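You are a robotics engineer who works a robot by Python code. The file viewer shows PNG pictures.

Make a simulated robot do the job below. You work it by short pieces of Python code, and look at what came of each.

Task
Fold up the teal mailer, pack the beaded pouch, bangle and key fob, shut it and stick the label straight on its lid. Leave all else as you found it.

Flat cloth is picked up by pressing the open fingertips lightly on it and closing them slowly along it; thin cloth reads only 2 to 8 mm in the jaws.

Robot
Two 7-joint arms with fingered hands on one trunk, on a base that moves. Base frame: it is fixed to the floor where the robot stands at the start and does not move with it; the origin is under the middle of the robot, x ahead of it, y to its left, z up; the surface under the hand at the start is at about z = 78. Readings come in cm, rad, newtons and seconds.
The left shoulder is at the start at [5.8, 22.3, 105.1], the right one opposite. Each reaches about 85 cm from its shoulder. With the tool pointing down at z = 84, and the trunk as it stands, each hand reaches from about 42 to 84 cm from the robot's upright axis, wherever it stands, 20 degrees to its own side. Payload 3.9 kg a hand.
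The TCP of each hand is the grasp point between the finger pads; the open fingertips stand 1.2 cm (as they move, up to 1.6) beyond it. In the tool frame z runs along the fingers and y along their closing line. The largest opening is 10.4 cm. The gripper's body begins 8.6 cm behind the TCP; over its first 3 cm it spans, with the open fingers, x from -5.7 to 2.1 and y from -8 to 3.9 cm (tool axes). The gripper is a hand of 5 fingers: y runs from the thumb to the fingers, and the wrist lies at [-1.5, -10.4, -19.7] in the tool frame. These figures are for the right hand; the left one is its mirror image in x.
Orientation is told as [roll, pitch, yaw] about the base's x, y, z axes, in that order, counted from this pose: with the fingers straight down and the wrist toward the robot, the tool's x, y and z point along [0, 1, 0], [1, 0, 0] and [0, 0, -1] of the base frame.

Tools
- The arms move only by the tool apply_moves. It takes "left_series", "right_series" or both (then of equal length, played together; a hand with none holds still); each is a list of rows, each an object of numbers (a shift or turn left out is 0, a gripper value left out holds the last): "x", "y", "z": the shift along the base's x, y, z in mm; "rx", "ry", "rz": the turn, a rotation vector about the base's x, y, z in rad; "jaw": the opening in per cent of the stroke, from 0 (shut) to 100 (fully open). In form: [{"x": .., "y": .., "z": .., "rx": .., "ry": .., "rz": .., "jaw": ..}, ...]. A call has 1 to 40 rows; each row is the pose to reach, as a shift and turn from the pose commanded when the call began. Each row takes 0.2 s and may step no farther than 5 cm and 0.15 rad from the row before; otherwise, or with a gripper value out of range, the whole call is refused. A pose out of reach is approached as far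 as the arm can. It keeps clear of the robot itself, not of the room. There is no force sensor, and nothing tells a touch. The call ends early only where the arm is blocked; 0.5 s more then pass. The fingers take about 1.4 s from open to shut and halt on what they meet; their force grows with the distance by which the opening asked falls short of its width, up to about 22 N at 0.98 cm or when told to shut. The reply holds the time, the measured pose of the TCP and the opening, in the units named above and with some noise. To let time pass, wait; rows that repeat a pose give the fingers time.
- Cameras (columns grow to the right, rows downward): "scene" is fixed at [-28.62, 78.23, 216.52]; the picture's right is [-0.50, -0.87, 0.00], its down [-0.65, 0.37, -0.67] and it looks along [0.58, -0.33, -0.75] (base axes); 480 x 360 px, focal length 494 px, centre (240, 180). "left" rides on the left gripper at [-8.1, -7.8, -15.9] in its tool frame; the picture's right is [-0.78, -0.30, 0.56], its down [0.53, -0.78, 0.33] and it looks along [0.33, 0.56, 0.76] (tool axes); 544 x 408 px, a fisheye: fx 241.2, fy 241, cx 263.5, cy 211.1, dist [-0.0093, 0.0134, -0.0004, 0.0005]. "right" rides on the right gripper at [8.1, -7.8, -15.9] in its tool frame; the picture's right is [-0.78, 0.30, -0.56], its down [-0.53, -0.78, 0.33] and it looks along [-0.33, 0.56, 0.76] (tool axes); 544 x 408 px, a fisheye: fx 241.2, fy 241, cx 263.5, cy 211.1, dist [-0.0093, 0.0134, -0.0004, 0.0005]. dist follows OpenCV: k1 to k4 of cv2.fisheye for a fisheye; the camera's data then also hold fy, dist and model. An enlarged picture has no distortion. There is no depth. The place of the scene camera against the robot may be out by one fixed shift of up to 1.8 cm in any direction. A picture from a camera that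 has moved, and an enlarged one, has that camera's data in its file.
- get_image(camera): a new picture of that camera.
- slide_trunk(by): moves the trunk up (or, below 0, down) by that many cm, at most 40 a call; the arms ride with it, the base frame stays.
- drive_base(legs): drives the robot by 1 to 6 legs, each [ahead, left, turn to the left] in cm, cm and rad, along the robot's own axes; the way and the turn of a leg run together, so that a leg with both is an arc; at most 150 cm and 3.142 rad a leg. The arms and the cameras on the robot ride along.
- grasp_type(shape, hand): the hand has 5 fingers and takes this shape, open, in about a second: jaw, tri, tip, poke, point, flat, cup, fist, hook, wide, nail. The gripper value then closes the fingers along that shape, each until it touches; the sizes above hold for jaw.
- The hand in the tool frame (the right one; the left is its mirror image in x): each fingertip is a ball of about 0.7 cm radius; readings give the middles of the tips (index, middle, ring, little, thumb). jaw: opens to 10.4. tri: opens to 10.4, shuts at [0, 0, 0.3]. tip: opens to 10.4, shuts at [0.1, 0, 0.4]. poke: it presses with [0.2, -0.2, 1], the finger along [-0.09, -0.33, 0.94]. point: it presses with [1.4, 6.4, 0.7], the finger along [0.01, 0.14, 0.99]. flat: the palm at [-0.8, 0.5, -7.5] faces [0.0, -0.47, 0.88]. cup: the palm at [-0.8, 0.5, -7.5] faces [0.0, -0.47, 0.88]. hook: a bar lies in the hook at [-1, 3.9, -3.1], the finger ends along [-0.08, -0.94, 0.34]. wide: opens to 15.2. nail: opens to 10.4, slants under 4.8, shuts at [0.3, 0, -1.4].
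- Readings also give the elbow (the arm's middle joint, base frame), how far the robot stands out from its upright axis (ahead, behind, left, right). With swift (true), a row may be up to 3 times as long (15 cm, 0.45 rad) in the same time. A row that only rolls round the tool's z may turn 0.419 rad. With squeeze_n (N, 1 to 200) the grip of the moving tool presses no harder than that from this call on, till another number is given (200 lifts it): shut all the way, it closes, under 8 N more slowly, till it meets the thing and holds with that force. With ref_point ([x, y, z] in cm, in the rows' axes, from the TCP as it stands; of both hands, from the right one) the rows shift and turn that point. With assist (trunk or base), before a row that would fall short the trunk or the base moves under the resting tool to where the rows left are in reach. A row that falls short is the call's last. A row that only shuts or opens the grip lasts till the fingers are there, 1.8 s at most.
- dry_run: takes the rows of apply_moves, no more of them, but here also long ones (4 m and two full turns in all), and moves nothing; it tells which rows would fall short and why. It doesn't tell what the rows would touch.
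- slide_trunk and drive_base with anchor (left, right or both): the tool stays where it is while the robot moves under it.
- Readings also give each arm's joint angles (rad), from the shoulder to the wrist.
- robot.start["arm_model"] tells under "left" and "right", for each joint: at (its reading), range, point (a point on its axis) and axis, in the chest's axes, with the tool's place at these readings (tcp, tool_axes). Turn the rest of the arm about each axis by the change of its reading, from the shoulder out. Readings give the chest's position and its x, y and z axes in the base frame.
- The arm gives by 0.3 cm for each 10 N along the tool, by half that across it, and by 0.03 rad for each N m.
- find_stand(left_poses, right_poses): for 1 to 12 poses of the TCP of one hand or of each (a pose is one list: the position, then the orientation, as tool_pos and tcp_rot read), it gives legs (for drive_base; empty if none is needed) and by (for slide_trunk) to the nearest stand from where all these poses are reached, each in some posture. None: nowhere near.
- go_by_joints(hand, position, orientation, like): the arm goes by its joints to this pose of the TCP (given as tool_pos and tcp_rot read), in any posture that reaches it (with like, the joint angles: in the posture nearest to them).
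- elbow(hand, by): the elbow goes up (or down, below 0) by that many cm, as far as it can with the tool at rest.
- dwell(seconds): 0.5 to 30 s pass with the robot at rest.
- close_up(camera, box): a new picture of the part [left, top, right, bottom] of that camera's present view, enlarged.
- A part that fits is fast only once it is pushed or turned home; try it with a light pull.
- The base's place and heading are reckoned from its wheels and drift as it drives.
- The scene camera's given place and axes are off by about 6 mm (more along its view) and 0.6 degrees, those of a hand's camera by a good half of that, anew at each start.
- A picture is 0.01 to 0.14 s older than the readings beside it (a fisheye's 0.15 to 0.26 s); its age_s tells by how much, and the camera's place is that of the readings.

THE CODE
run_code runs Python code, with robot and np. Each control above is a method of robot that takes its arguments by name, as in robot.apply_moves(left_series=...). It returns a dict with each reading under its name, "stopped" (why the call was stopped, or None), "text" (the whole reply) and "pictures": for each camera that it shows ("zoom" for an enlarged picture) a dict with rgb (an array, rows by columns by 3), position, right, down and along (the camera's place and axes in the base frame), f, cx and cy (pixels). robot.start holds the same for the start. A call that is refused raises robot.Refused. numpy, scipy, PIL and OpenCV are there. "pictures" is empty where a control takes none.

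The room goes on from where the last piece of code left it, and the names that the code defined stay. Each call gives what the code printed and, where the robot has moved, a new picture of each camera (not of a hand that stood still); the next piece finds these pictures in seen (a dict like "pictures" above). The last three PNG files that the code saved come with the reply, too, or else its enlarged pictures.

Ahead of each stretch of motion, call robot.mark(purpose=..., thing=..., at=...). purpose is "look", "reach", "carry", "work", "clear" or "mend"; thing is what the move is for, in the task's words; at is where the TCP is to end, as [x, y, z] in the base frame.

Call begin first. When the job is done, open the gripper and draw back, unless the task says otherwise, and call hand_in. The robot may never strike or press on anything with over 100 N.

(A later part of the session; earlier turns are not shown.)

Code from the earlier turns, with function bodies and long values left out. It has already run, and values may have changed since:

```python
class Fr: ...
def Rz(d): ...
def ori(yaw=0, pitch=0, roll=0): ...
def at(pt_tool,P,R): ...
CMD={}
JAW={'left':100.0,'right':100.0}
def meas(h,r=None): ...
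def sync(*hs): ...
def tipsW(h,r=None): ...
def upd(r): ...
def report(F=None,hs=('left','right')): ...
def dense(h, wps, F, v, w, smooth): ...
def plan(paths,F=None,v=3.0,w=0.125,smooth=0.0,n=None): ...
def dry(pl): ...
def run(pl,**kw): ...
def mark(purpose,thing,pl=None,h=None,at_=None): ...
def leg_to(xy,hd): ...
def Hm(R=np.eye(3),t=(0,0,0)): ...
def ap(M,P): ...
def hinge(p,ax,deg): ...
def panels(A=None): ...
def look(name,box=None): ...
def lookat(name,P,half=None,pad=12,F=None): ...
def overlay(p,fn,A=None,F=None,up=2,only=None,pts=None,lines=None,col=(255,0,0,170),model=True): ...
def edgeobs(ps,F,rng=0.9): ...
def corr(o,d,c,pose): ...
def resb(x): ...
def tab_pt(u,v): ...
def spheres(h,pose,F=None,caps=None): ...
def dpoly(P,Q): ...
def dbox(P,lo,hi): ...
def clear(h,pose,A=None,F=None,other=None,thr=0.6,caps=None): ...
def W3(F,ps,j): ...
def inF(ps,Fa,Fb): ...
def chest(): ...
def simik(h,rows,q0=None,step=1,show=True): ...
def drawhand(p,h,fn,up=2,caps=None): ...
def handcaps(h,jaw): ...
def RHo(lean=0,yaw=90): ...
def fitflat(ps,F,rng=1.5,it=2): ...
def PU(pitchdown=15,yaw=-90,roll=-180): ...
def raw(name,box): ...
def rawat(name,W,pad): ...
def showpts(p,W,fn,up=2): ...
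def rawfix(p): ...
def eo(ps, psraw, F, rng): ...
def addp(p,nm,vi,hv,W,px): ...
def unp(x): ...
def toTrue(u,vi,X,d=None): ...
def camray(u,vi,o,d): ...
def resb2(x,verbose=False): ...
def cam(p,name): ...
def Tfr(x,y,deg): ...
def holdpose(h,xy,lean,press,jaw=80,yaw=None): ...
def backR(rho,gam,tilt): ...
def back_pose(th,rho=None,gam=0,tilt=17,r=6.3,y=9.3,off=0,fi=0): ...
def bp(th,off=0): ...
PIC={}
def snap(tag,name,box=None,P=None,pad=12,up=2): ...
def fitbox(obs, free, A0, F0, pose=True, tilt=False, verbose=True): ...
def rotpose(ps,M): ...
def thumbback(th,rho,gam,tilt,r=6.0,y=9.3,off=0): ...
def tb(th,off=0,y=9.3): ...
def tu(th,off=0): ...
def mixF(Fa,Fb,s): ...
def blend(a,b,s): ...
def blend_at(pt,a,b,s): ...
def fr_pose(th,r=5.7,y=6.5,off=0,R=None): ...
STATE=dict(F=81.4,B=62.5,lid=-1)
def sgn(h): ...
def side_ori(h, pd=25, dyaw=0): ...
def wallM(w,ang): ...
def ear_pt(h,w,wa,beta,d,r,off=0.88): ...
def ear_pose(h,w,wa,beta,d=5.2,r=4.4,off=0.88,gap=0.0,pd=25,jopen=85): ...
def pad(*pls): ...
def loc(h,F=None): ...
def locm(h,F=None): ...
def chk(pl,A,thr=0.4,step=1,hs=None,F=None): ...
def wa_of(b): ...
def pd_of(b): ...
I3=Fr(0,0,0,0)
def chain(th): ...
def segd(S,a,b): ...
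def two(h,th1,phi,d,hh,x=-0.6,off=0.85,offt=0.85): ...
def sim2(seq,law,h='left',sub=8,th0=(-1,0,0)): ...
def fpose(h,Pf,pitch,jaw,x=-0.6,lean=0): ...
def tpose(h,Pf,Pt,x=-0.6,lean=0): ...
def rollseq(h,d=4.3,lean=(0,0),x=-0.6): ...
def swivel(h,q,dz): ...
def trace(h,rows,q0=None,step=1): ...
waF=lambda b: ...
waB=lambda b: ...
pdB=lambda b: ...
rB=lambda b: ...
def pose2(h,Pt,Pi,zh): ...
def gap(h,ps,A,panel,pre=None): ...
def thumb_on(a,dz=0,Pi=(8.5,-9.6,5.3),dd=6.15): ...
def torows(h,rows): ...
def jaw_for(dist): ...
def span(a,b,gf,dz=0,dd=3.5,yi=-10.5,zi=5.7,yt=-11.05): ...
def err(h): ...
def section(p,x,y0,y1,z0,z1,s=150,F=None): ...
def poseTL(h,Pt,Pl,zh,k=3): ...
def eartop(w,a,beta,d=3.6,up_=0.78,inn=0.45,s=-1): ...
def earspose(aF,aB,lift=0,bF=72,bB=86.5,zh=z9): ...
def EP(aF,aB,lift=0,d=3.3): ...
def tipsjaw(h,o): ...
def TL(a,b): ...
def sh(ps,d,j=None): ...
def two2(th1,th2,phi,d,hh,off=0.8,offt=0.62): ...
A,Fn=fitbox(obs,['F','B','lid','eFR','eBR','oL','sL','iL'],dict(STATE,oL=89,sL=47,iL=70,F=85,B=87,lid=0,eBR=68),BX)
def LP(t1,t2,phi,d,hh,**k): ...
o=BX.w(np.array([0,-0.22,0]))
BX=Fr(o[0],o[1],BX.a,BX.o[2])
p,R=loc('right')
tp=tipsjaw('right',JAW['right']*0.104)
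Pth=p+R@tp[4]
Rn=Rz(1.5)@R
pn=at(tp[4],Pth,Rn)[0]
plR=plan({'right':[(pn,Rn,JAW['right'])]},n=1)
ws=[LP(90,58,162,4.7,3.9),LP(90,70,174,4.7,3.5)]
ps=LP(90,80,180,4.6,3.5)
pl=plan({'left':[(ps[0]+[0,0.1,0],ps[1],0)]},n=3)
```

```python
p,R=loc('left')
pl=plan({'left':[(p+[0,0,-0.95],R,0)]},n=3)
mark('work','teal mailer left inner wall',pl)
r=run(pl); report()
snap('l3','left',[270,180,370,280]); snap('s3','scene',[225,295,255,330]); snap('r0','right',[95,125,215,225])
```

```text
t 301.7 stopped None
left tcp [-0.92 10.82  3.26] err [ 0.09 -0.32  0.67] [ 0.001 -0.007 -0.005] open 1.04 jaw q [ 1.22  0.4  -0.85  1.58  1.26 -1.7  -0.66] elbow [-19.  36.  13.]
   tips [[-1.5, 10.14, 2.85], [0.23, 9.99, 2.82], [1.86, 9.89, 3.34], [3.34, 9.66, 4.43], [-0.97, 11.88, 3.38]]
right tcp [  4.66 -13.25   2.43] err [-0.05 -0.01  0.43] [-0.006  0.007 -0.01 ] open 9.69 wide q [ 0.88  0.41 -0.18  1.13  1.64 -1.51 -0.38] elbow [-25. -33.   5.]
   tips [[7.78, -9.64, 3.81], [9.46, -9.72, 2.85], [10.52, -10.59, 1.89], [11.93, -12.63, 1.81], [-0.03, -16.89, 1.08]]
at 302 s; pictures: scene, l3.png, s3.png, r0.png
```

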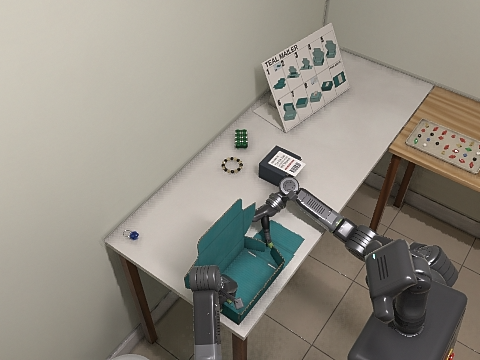

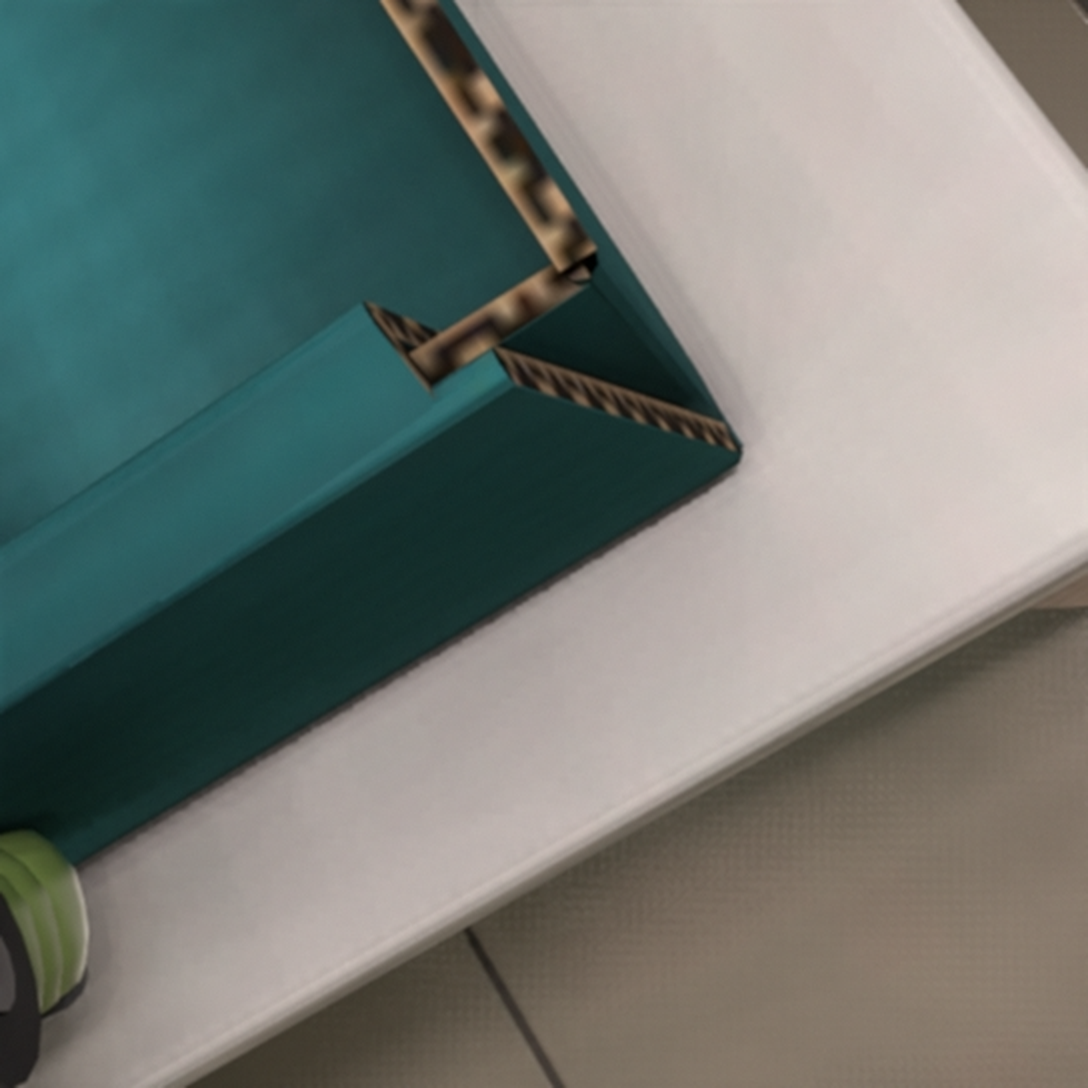

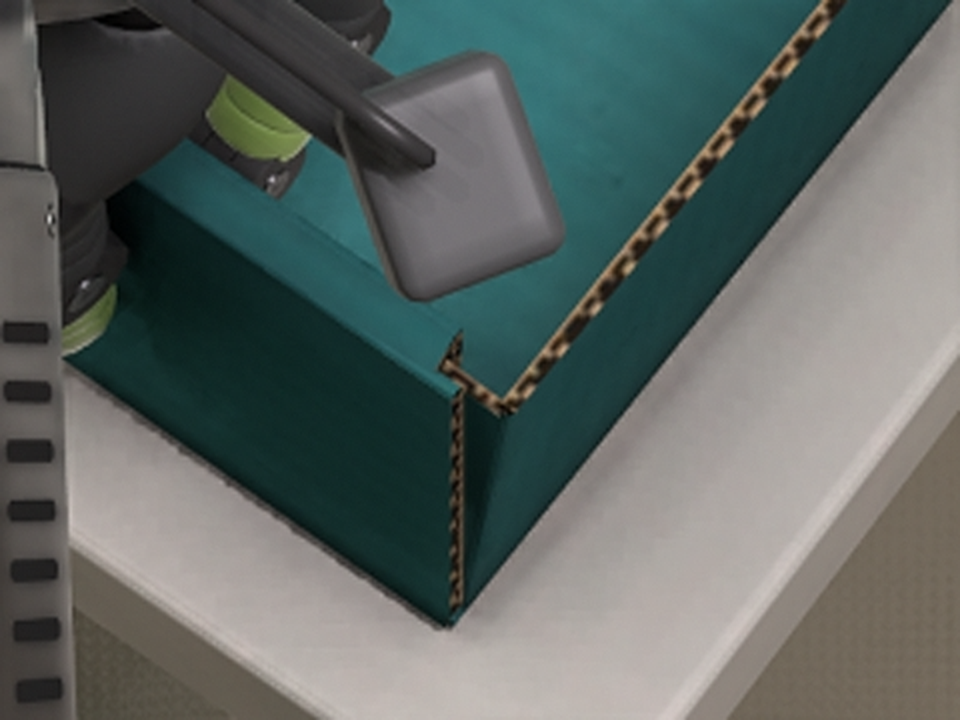

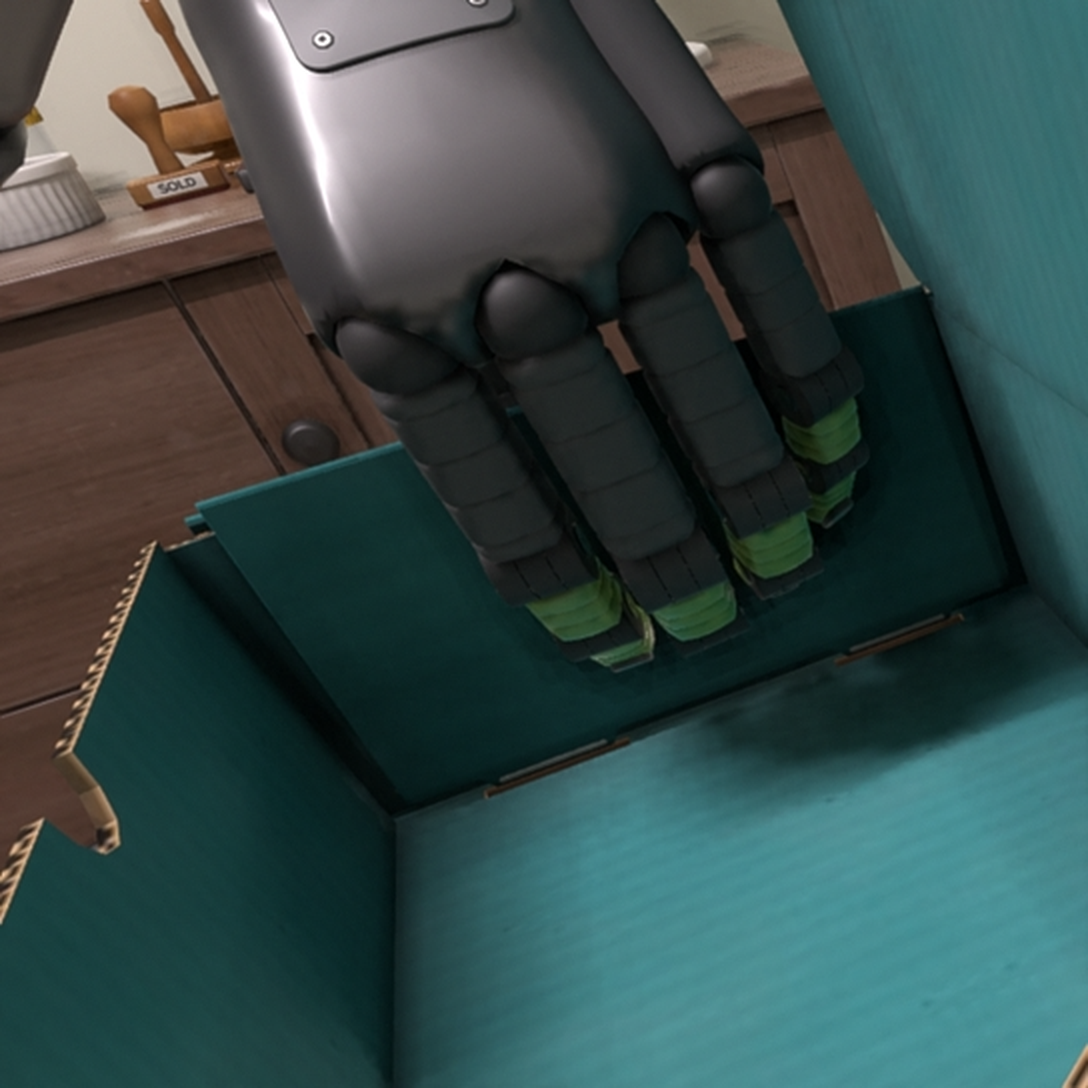

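```python
snap('r1','right',[140,185,175,205]); snap('r2','right',[108,162,128,182])
obs=[('l3','oL',3,505,365),('l3','oL',0,738,455),('l3','F',2,582,257),('l3','iL',0,372,308),
 ('s3','oL',3,458,392),('s3','oL',0,452,625),('s3','F',2,508,408),('s3','iL',0,459,337),('r0','F',2,152,545),('r0','iL',0,198,505),('r0','oL',3,185,522),('r0','iL',1,922,290),('r0','F',1,395,820),('r0','iL',11,400,812),('r0','B',0,1030,590) ]
Q=panels(STATE); print(Q['B'][:2],Q['F'][:2])
obs=obs[:-1]
A,Fn=fitbox(obs,['F','oL','sL','iL'],dict(STATE,oL=90,sL=70,iL=110,B=91),BX)
overlay(PIC['r1'],'o0.png',A,Fn)
```

```text
[[  7.5 -11.3   0.1]
 [  7.5  11.3   0.1]] [[ -7.5 -11.3   0.1]
 [ -7.5  11.3   0.1]]
  l3 oL 3 0.16;  l3 oL 0 0.03;  l3 F 2 0.14;  l3 iL 0 0.15;  s3 oL 3 0.04;  s3 oL 0 0.11;  s3 F 2 0.07;  s3 iL 0 0.01;  r0 F 2 0.13;  r0 iL 0 0.11;  r0 oL 3 0.12;  r0 iL 1 0.06;  r0 F 1 0.19;  r0 iL 11 0.07;
pose in T [ 10.98 -13.69  -0.05] -0.4 tilt [-0. -0.] {'F': np.float64(83.2), 'oL': np.float64(90.4), 'sL': np.float64(69.8), 'iL': np.float64(106.7)}
at 302 s; pictures: r1.png, r2.png, o0.png
```

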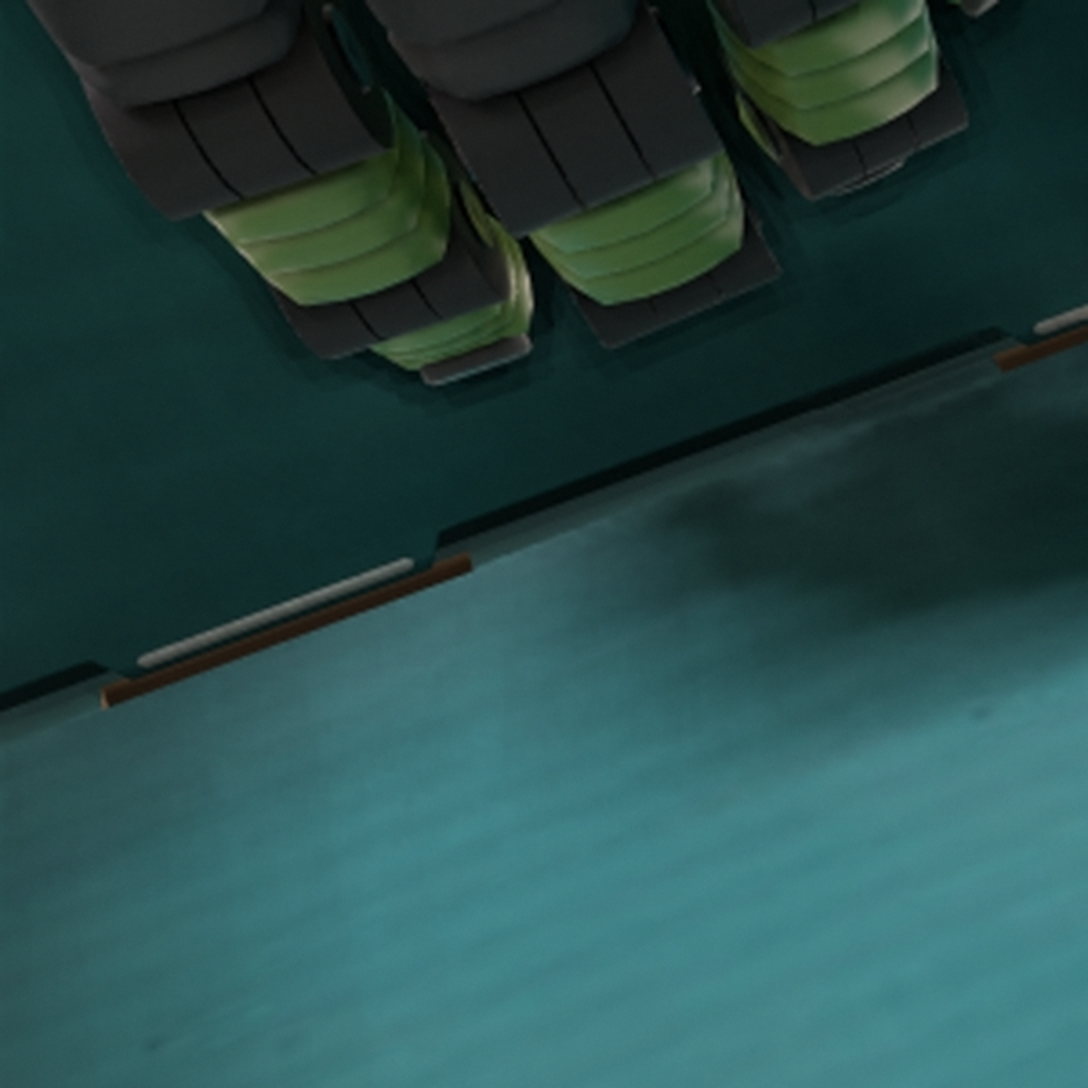

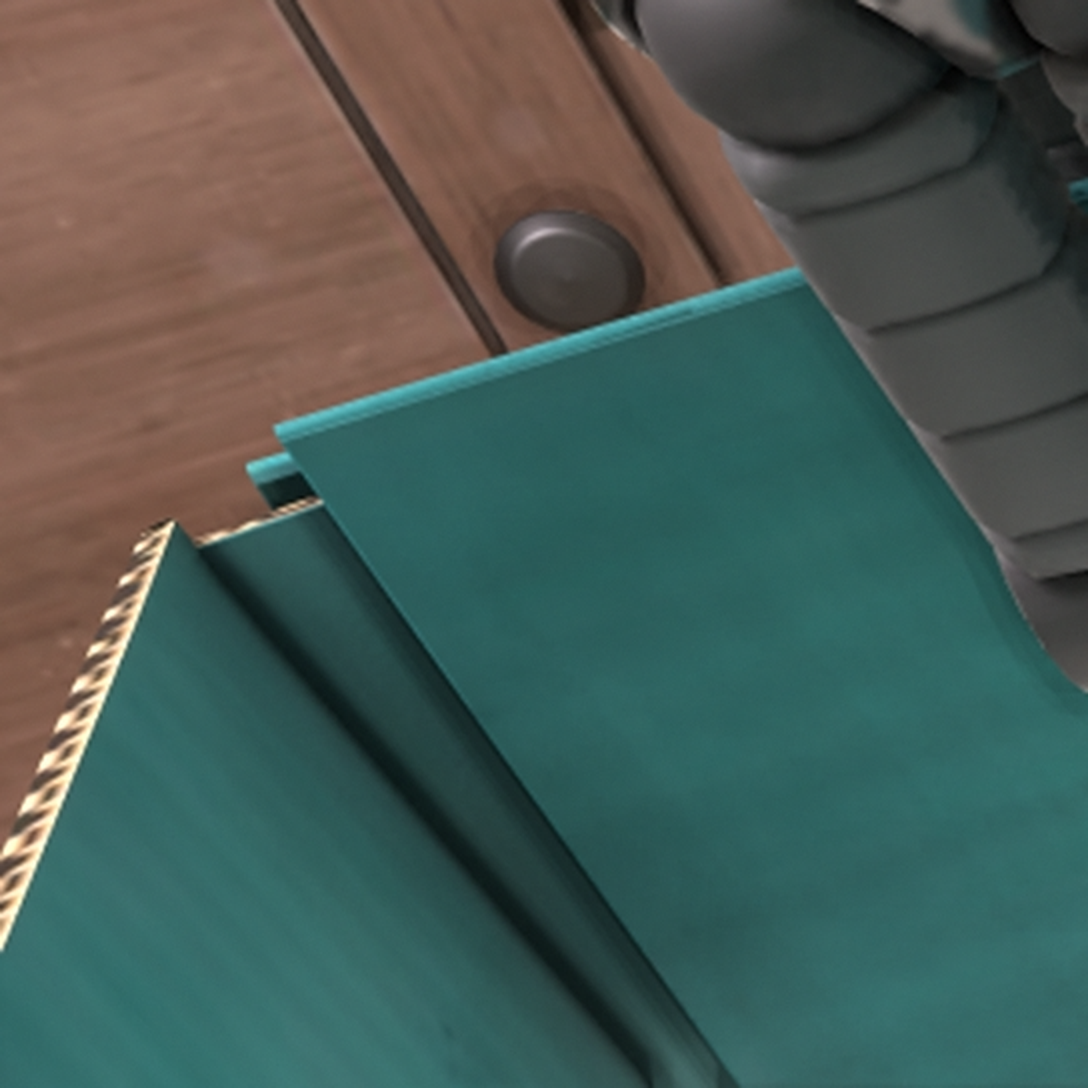

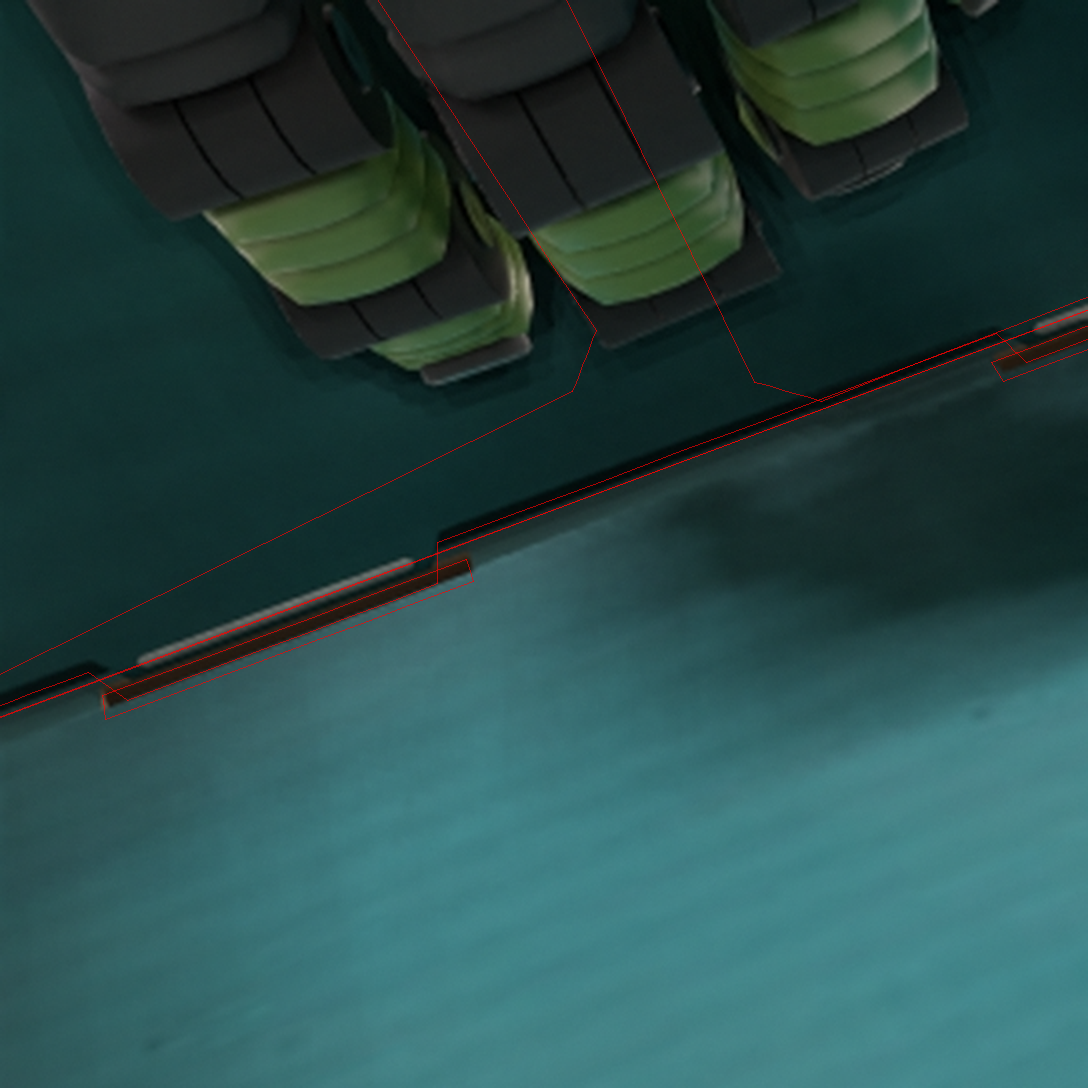

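```python
BX=Fn; STATE.update(A)
othL=(*meas('left'),6)
res=[]
tp=tipsjaw('right',0)
for yaw in (20,35,50,65,80):
  for pitch in (0,12,24,36):
    for roll in (-30,-15,0,15):
        R=ori(yaw,pitch,roll); P=tp@R.T; 
        for k in (0,4):
            ps=at(tp[k],[-5.6,11.0,8.45],R)
            N,S,r_=spheres('right',(ps[0],R,0),I3); N2,S2,r2=spheres('left',othL)
            dh=(np.linalg.norm(S[:,None]-S2,axis=-1)-r_[:,None]-r2).min()
            pre='f0' if k==0 else 't'; m=np.array([not n.startswith(pre) for n in N])
            dp=min((dpoly(S[m],Q_)-r_[m]-0.1).min() for n,Q_ in panels(STATE).items() if not n.startswith('slot'))
            res.append((yaw,pitch,roll,k,round(dh,1),round(dp,1),round(R[2,2],2)))
for x in sorted([x for x in res if x[4]>1.3 and x[5]>0.3],key=lambda x:x[6])[:25]: print(x)
```

```text
at 302 s; pictures: none, as the robot has not moved
```

```python
for x in sorted(res,key=lambda x:-min(x[4],2.0)-min(x[5],0.3)*2)[:25]: print(x)
N2,S2,r2=spheres('left',othL)
for n in sorted(set(N2)):
    m=np.array([a==n for a in N2]); print(n,(S2[m][:,0]-r2[m]).min().round(1),S2[m].mean(0).round(1))
```

```text
(20, 36, -15, 0, np.float64(-0.7), np.float64(0.3), np.float64(-0.81))
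(80, 36, -30, 4, np.float64(-0.7), np.float64(0.8), np.float64(-0.81))
(20, 36, 0, 0, np.float64(-0.4), np.float64(0.0), np.float64(-0.81))
(20, 36, 15, 4, np.float64(-1.0), np.float64(0.8), np.float64(-0.81))
(80, 24, -30, 4, np.float64(-1.0), np.float64(0.6), np.float64(-0.91))
(20, 36, 15, 0, np.float64(0.1), np.float64(-0.3), np.float64(-0.81))
(20, 36, 0, 4, np.float64(-1.1), np.float64(0.8), np.float64(-0.81))
(20, 24, -15, 0, np.float64(-1.2), np.float64(0.4), np.float64(-0.91))
(20, 24, 0, 0, np.float64(-0.8), np.float64(0.1), np.float64(-0.91))
(35, 36, 15, 0, np.float64(-0.7), np.float64(-0.0), np.float64(-0.81))
(20, 36, -30, 0, np.float64(-1.3), np.float64(0.6), np.float64(-0.81))
(35, 36, 0, 0, np.float64(-1.1), np.float64(0.2), np.float64(-0.81))
(50, 36, -30, 4, np.float64(-1.3), np.float64(0.9), np.float64(-0.81))
(65, 36, -30, 4, np.float64(-1.3), np.float64(0.9), np.float64(-0.81))
(20, 36, -15, 4, np.float64(-1.4), np.float64(0.9), np.float64(-0.81))
(65, 24, -30, 4, np.float64(-1.4), np.float64(0.7), np.float64(-0.91))
(35, 24, 15, 0, np.float64(-1.0), np.float64(0.1), np.float64(-0.91))
(20, 12, 0, 0, np.float64(-1.5), np.float64(0.3), np.float64(-0.98))
(20, 24, 15, 0, np.float64(-0.5), np.float64(-0.2), np.float64(-0.91))
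(20, 36, -30, 4, np.float64(-1.5), np.float64(0.9), np.float64(-0.81))
(35, 24, 0, 0, np.float64(-1.5), np.float64(0.4), np.float64(-0.91))
(35, 36, -30, 4, np.float64(-1.5), np.float64(1.0), np.float64(-0.81))
(35, 36, 15, 4, np.float64(-1.5), np.float64(0.7), np.float64(-0.81))
(35, 12, 15, 0, np.float64(-1.6), np.float64(0.3), np.float64(-0.98))
(20, 24, 0, 4, np.float64(-1.7), np.float64(0.6), np.float64(-0.91))
brk -11.0 [-6.7 14.8 22.1]
cam -12.2 [-10.1  14.8  21.2]
f0d -2.5 [-1.6  9.2  3.1]
f0m -2.8 [-1.8  7.6  4.5]
f0p -3.3 [-2.1  6.9  7.4]
f1d -0.7 [0.2 9.  3.1]
f1m -1.0 [0.  7.1 4.5]
f1p -1.3 [-0.2  6.3  7.5]
f2d 0.9 [1.8 9.  3.6]
f2m 0.7 [1.7 7.4 4.9]
f2p 0.5 [1.6 6.7 7.7]
f3d 2.4 [3.2 8.5 4.7]
f3m 2.3 [3.2 7.2 6. ]
f3p 2.2 [3.2 6.9 8.6]
flange -3.4 [-0.  14.1 20.7]
palm0 -3.8 [-1.9  9.5 13. ]
palm1 -1.8 [-0.3  9.3 13.2]
palm2 -0.7 [ 1.2  9.4 13.1]
palm3 0.4 [ 2.5  9.6 13.5]
t0 -2.8 [-1.2 11.8 11.1]
t1 -2.2 [-1.1 12.8  7.2]
td -1.9 [-1.  12.4  4.4]
wrist -5.1 [-0.2 15.8 25. ]
at 302 s; pictures: none, as the robot has not moved
```

```python
res=[]
PAN={n:Q_ for n,Q_ in panels(STATE).items() if n in('F','B','lid','oL','iL','sL','eFL','dL')}
for yaw in (0,15,30,45,60,75):
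  for pitch in (25,35,45,55):
    for roll in (-45,-30,-15,0,15,30):
        R=ori(yaw,pitch,roll)
        for k in (0,4):
            ps=at(tp[k],[-6.0,11.0,8.45],R)
            N,S,r_=spheres('right',(ps[0],R,0),I3)
            D=(np.linalg.norm(S[:,None]-S2,axis=-1)-r_[:,None]-r2); i,j=np.unravel_index(D.argmin(),D.shape)
            if D[i,j]<0.8: continue
            pre='f0d' if k==0 else 'td'; m=np.array([not n.startswith(pre) for n in N])
            dd={n:(dpoly(S[m],Q_)-r_[m]-0.1) for n,Q_ in PAN.items()}; nb=min(dd,key=lambda n:dd[n].min())
            res.append((yaw,pitch,roll,k,round(float(D[i,j]),1),N[i]+'-'+N2[j],round(float(dd[nb].min()),1),nb+':'+np.array(N)[m][dd[nb].argmin()]))
for x in sorted([x for x in res if x[6]>0.15],key=lambda x:(x[1],-x[4]))[:30]: print(x)
print(len(res))
```

```text
(0, 55, 30, 4, 1.1, 'f1m-palm0', 0.4, 'oL:t1')
(0, 55, 0, 4, 0.9, 'f1m-palm0', 0.3, 'F:t1')
(0, 55, 15, 4, 0.9, 'f1m-palm0', 0.3, 'oL:t1')
23
at 302 s; pictures: none, as the robot has not moved
```

```python
res=[]
for jaw in (45,60,80):
 tp=tipsjaw('right',jaw*0.104)
 for yaw in (0,10,20,30,40):
  for pitch in (0,10,20):
    for roll in (0,):
        R=ori(yaw,pitch,roll)
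        for k in (0,1):
            ps=at(tp[k],[-5.9,11.0,8.45],R)
            N,S,r_=spheres('right',(ps[0],R,jaw),I3)
            D=(np.linalg.norm(S[:,None]-S2,axis=-1)-r_[:,None]-r2); i,j=np.unravel_index(D.argmin(),D.shape)
            if D[i,j]<0.8: continue
            m=np.array([not n.startswith(f'f{k}d') for n in N])
            dd={n:(dpoly(S[m],Q_)-r_[m]-0.1) for n,Q_ in PAN.items()}; nb=min(dd,key=lambda n:dd[n].min())
            res.append((jaw,yaw,pitch,k,round(float(D[i,j]),1),N[i]+'-'+N2[j],round(float(dd[nb].min()),1),nb+':'+np.array(N)[m][dd[nb].argmin()]))
for x in sorted([x for x in res if x[6]>0.3],key=lambda x:(-x[1],x[2],-x[4]))[:30]: print(x)
```

```text
(80, 20, 20, 1, 1.0, 'f3d-palm0', 0.7, 'oL:f0d')
(60, 20, 20, 1, 0.8, 'f3d-palm0', 0.7, 'oL:f0d')
(80, 10, 0, 1, 0.9, 'palm0-cam', 0.7, 'oL:f0d')
(80, 10, 10, 1, 1.2, 'f3d-palm0', 0.7, 'oL:f0d')
(60, 10, 10, 1, 1.1, 'f3d-palm0', 0.7, 'oL:f0d')
(80, 10, 10, 0, 0.9, 'f2d-palm0', 0.9, 'iL:f1d')
(45, 10, 10, 1, 0.8, 'f3m-palm0', 0.7, 'oL:f0d')
(80, 10, 20, 1, 1.5, 'f3d-palm0', 0.7, 'oL:f0d')
(45, 10, 20, 1, 1.3, 'f3d-palm0', 0.7, 'oL:f0d')
(60, 10, 20, 1, 1.3, 'f3d-palm0', 0.7, 'oL:f0d')
(80, 10, 20, 0, 1.0, 'f2d-palm0', 0.9, 'iL:f1d')
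(60, 10, 20, 0, 0.9, 'f2d-palm0', 0.9, 'iL:f1d')
(80, 0, 0, 0, 1.3, 'f2m-palm0', 0.9, 'iL:f1d')
(60, 0, 0, 0, 0.9, 'f2m-palm0', 0.9, 'iL:f1d')
(80, 0, 10, 1, 1.6, 'palm0-cam', 0.7, 'oL:f0d')
(80, 0, 10, 0, 1.5, 'f2d-palm0', 0.9, 'iL:f1d')
(60, 0, 10, 0, 1.2, 'f2m-palm0', 0.9, 'iL:f1d')
(60, 0, 10, 1, 1.1, 'palm0-cam', 0.7, 'oL:f0d')
(45, 0, 10, 0, 0.9, 'f2m-palm0', 0.9, 'iL:f1d')
(80, 0, 20, 1, 2.1, 'f3d-palm0', 0.7, 'oL:f0d')
(60, 0, 20, 1, 1.9, 'f3d-palm0', 0.7, 'oL:f0d')
(45, 0, 20, 1, 1.7, 'f2m-palm0', 0.7, 'oL:f0d')
(60, 0, 20, 0, 1.5, 'f2d-palm0', 0.9, 'iL:f1d')
(80, 0, 20, 0, 1.5, 'f2d-palm0', 0.9, 'iL:f1d')
(45, 0, 20, 0, 1.3, 'f2m-palm0', 0.9, 'iL:f1d')
at 302 s; pictures: none, as the robot has not moved
```

```python
jp=55; tp=tipsjaw('right',jp*0.104); Rp=ori(5,15,0)
def PP(z,x=-5.9,y=11.0): return at(tp[1],[x,y,z],Rp)+(jp,)
p,R=loc('right'); j=JAW['right']; cur=(p,R,j)
print(p.round(1),PP(10)[0].round(1))
ws=[sh(cur,(0.6,-2.3,1.5),j+4),sh(cur,(0.5,-7.5,4.0),j),(np.array([-4.0,-21,13.0]),blend(cur,PP(10),0.35)[1],80),(np.array([-11.0,-5,13.5]),blend(cur,PP(10),0.8)[1],60),PP(11.5,-7.5,10),PP(9.3)]
pl=plan({'right':ws},v=4.0,w=0.135,smooth=0.8); print(len(pl['right']))
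chk(pl,STATE,thr=0.7)
_=dry(pl)
```

```text
[  4.6 -13.2   2. ] [-9.5 11.8  9.5]
16
0 right ['table:td 0.5', 'B:f0d 0.6', 'oR:td 0.4', 'sR:td 0.4']
13 right ['HANDS palm0-cam 2.8']
14 right ['HANDS palm0-cam 0.6']
15 right ['HANDS palm0-cam 1.1']
dry 16 every row is in reach
right fingertips at the last pose, as now bent (base frame): [[31.2, 49.2, 87.7], [32.8, 48.1, 88.0], [33.5, 46.7, 88.5], [33.7, 45.0, 90.2], [21.9, 43.8, 85.3]]
at 302 s; pictures: scene
```

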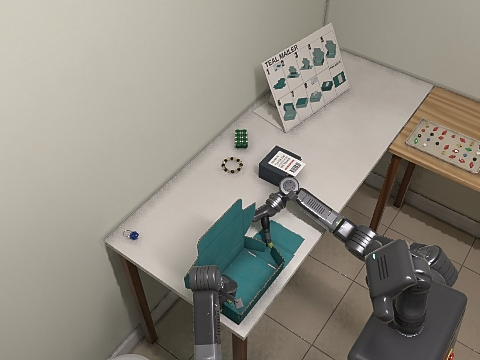

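```python
Rp=ori(3,19,0)
def PP(z,x=-5.9,y=11.0): return at(tp[0],[x,y,z],Rp)+(jp,)
ws=[sh(cur,(0.6,-2.3,1.5),j+4),sh(cur,(0.5,-7.5,4.0),j),(np.array([-4.0,-21,13.0]),blend(cur,PP(10),0.35)[1],80),(np.array([-11.0,-5,13.0]),blend(cur,PP(10),0.8)[1],60),PP(10.6,-7.5,9.5),PP(9.1)]
pl=plan({'right':ws},v=4.0,w=0.135,smooth=0.8); print(len(pl['right']))
chk(pl,STATE,thr=0.7)
mark('reach','teal mailer left wall top',pl)
r=run(pl); report()
snap('l3','left',[250,150,400,300]); snap('s3','scene',[220,285,265,330]); snap('r0','right')
```

```text
15
0 right ['table:td 0.6', 'B:f0d 0.7', 'oR:td 0.4', 'sR:td 0.5']
13 right ['HANDS f2d-palm0 2.2']
14 right ['sL:f0d 0.6', 'iL:f0d 0.6', 'HANDS f2d-palm0 1.2']
t 305.1 stopped None
left tcp [-0.91 10.92  3.23] err [ 0.06 -0.32  0.64] [-0.001 -0.007 -0.007] open 1.03 jaw q [ 1.22  0.4  -0.85  1.58  1.27 -1.7  -0.66] elbow [-19.  36.  13.]
   tips [[-1.42, 10.21, 2.8], [0.23, 10.09, 2.79], [1.86, 9.98, 3.31], [3.34, 9.74, 4.41], [-0.9, 12.01, 3.37]]
right tcp [-9.78 -7.91 13.12] err [ -0.43 -18.13   4.86] [0.216 0.102 0.241] open 6.42 wide q [ 0.85  0.59 -0.47  2.51  0.7  -1.71  0.9 ] elbow [-27. -38.   7.]
   tips [[-6.28, -6.42, 13.88], [-5.75, -7.96, 13.48], [-5.32, -9.58, 13.51], [-5.06, -11.27, 14.42], [-13.52, -8.67, 11.83]]
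at 305 s; pictures: scene, right, l3.png, s3.png, r0.png
```

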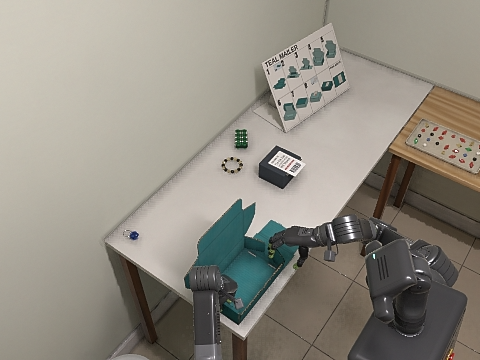

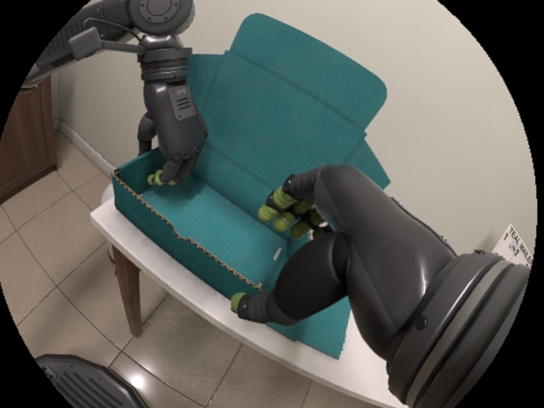

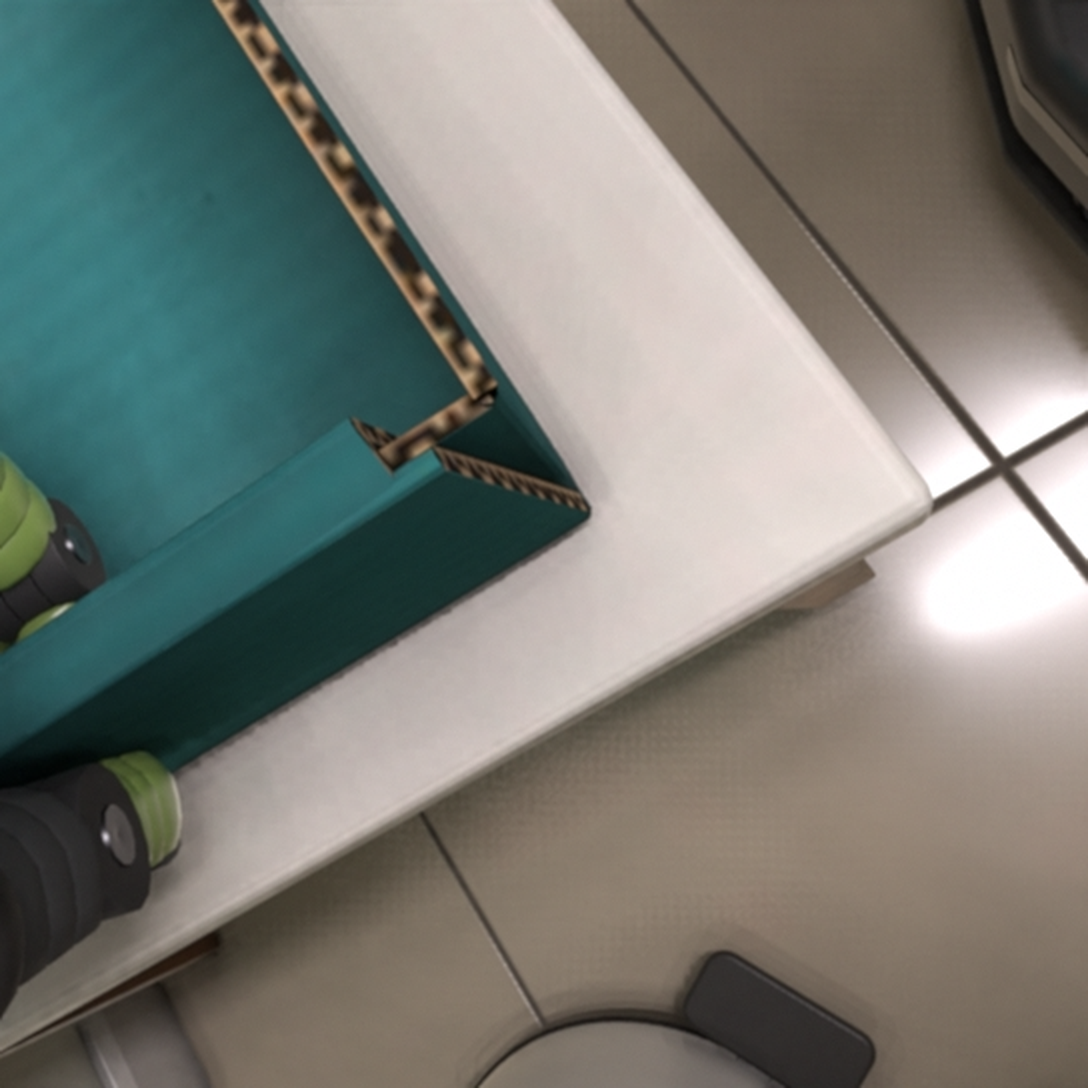

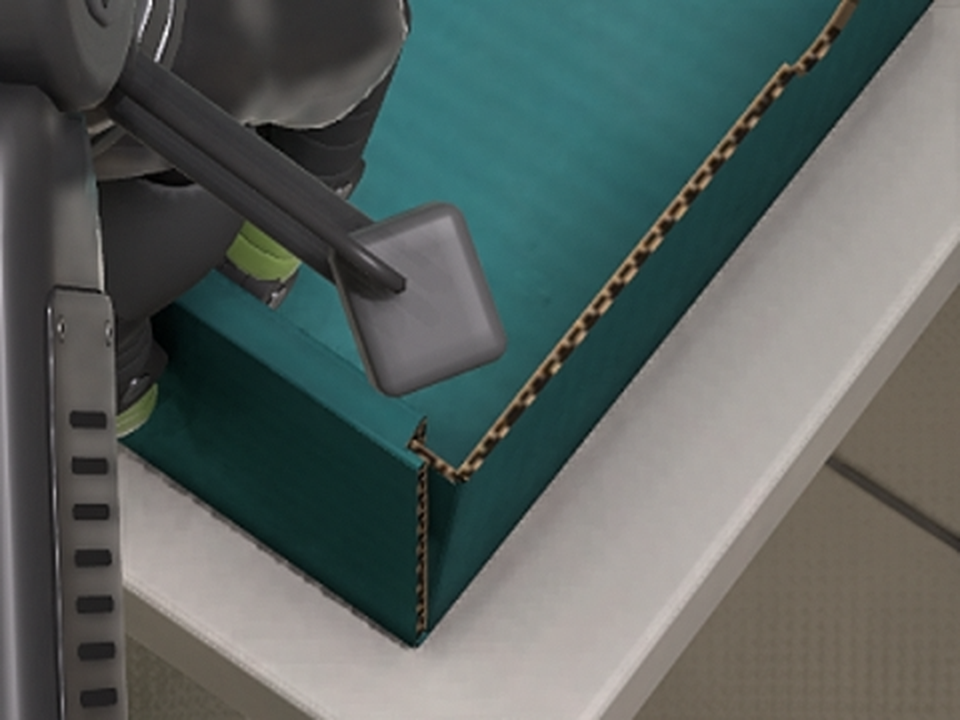

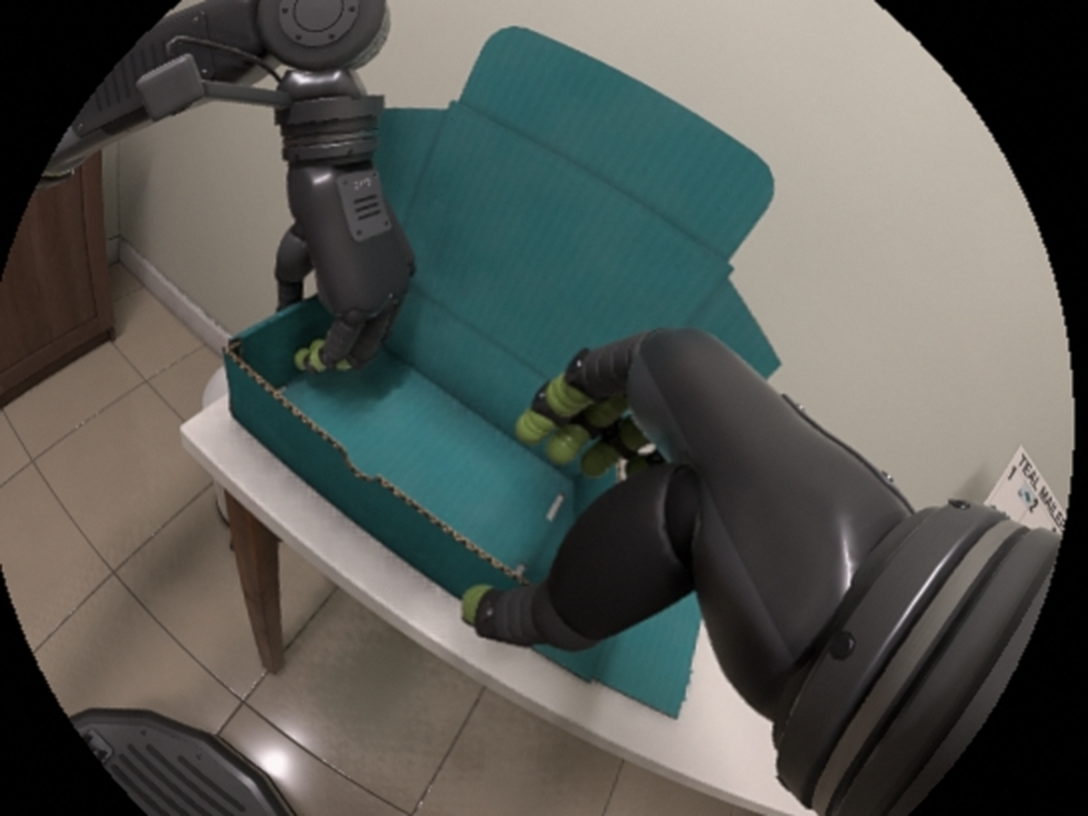

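```python
print(r['text'][:900])
sync('right'); JAW['right']=62
print([ (j['range']) for j in robot.start['arm_model']['right']['joints']] if isinstance(robot.start['arm_model']['right'],dict) and 'joints' in robot.start['arm_model']['right'] else robot.start['arm_model']['right'])
```

```text
time_s: 305.1
left_tool_pos: [35.49, 49.2, 81.3]
left_tcp_rot: [0.042, 0.262, -1.156]
left_opening: 1.03
left_shape: jaw
left_fingertips: [[-0.51, 0.81, 0.21], [1.14, 0.91, 0.26], [2.79, 0.87, -0.2], [4.32, 0.8, -1.25], [0.0, -1.08, 0.15]]
left_joint angles: [1.22, 0.4, -0.85, 1.585, 1.267, -1.698, -0.658]
left_elbow: [8.53, 64.69, 90.87]
right_tool_pos: [35.16, 28.39, 91.19]
right_tcp_rot: [0.238, -0.26, 0.649]
right_opening: 6.42
right_shape: wide
right_fingertips: [[0.6, 3.81, 0.38], [-1.08, 3.87, 0.42], [-2.7, 3.94, 0.01], [-4.15, 4.05, -1.28], [0.03, -4.02, 0.28]]
right_joint angles: [0.853, 0.593, -0.473, 2.508, 0.696, -1.714, 0.902]
right_elbow: [31.76, -6.03, 84.62]
right hand out of reach, approached as far as the arm can: row 10 (row 10: joint 4 at its end (1 is at the shoulder); short by 1.9 cm and 0.052 rad)
right joints allow a turn about the tool's z of: [0.0, -4.189]
trunk
{'at': [1.72718, 0.18745, -1.07128, 1.50063, 0.88209, -1.80938, 1.06011], 'range': [[-1.15192, 2.96706], [-0.40143, 2.56563], [-2.56563, 2.56563], [0.03491, 2.51327], [-2.86234, 2.86234], [-2.00713, 2.00713], [-3.00197, 3.00197]], 'point': [[3.86, -15.56, 0.01], [3.86, -22.52, 0.0], [13.4, -24.35, 1.51], [35.82, -26.9, 6.04], [39.23, -19.2, 11.22], [42.4, -1.8, 21.7], [46.4, -1.79, 17.93]], 'axis': [[0.0003, -1.0, -0.002], [0.157, 0.002, -0.9876], [0.9703, -0.1864, 0.1539], [-0.2259, -0.4723, 0.852], [0.1539, 0.8463, 0.5099], [0.5991, -0.4903, 0.633], [0.7271, 0.0022, -0.6865]], 'slides': [False,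 False, False, False, False, False, False], 'tcp': [56.0, -0.24, 4.01], 'tool_axes': [[-0.0003, 1.0, 0.0029], [0.9859, -0.0001, 0.1676], [0.1676, 0.0029, -0.9859]]}
at 305 s; pictures: none, as the robot has not moved
```

```python
def run(pl,**kw):
    N=len(next(iter(pl.values()))); k=int(np.ceil(N/40)); L=int(np.ceil(N/k))
    for a in range(0,N,L):
        seg={h:x[a:a+L] for h,x in pl.items()}
        r=upd(robot.apply_moves(**{h+'_series':torows(h,x) for h,x in seg.items()},**kw))
        for h,x in seg.items(): CMD[h]=x[-1][:2]; JAW[h]=x[-1][2]
        short=[l for l in r['text'].split('\n') if 'out of reach' in l or 'short' in l]
        if r['stopped'] or short:
            print('STOPPED',r['stopped'],short); sync(*seg.keys()); r['bad']=True; break
    return r
p,R=loc('right'); cur=(p,R,62)
ws=[(p+[1.0,7,-0.3],blend(cur,PP(10),0.15)[1],58),PP(10.8,-7.2,8.5),PP(9.1)]
pl=plan({'right':ws},v=3.6,w=0.12,smooth=0.8); print(len(pl['right']))
chk(pl,STATE,thr=0.7)
d=dry(pl)
if 'every row' in d['text']:
    mark('reach','teal mailer left wall top',pl)
    r=run(pl); report()
    snap('l3','left',[250,150,400,300]); snap('s3','scene',[220,285,265,330]); snap('r0','right')
```

```text
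7
3 right ['HANDS f0d-palm0 2.9']
4 right ['HANDS f0d-palm0 2.2']
5 right ['HANDS f2d-palm0 1.8']
6 right ['sL:f0d 0.6', 'iL:f0d 0.6', 'HANDS f2d-palm0 1.2']
dry 7 every row is in reach
right fingertips at the last pose, as now bent (base frame): [[31.1, 47.4, 87.1], [32.0, 46.0, 87.1], [32.6, 44.5, 87.5], [33.1, 43.1, 88.7], [24.8, 43.5, 84.7]]
t 307.4 stopped None
left tcp [-0.91 10.92  3.21] err [ 0.06 -0.32  0.62] [-0.001 -0.004 -0.003] open 1.04 jaw q [ 1.22  0.4  -0.85  1.58  1.26 -1.7  -0.65] elbow [-19.  36.  13.]
   tips [[-1.42, 10.2, 2.78], [0.23, 10.09, 2.77], [1.86, 9.99, 3.29], [3.35, 9.76, 4.38], [-0.9, 12.01, 3.35]]
right tcp [-9.28 10.38  8.26] err [ 0.06  0.16 -0.  ] [ 0.002  0.004 -0.001] open 5.81 wide q [ 1.56  0.06 -1.56  2.09  0.46 -1.95  1.73] elbow [-14. -20.  21.]
   tips [[-5.83, 11.15, 9.05], [-5.74, 9.52, 8.98], [-5.65, 7.84, 9.48], [-5.78, 6.4, 10.63], [-12.5, 10.19, 6.87]]
at 307 s; pictures: scene, right, l3.png, s3.png, r0.png
```

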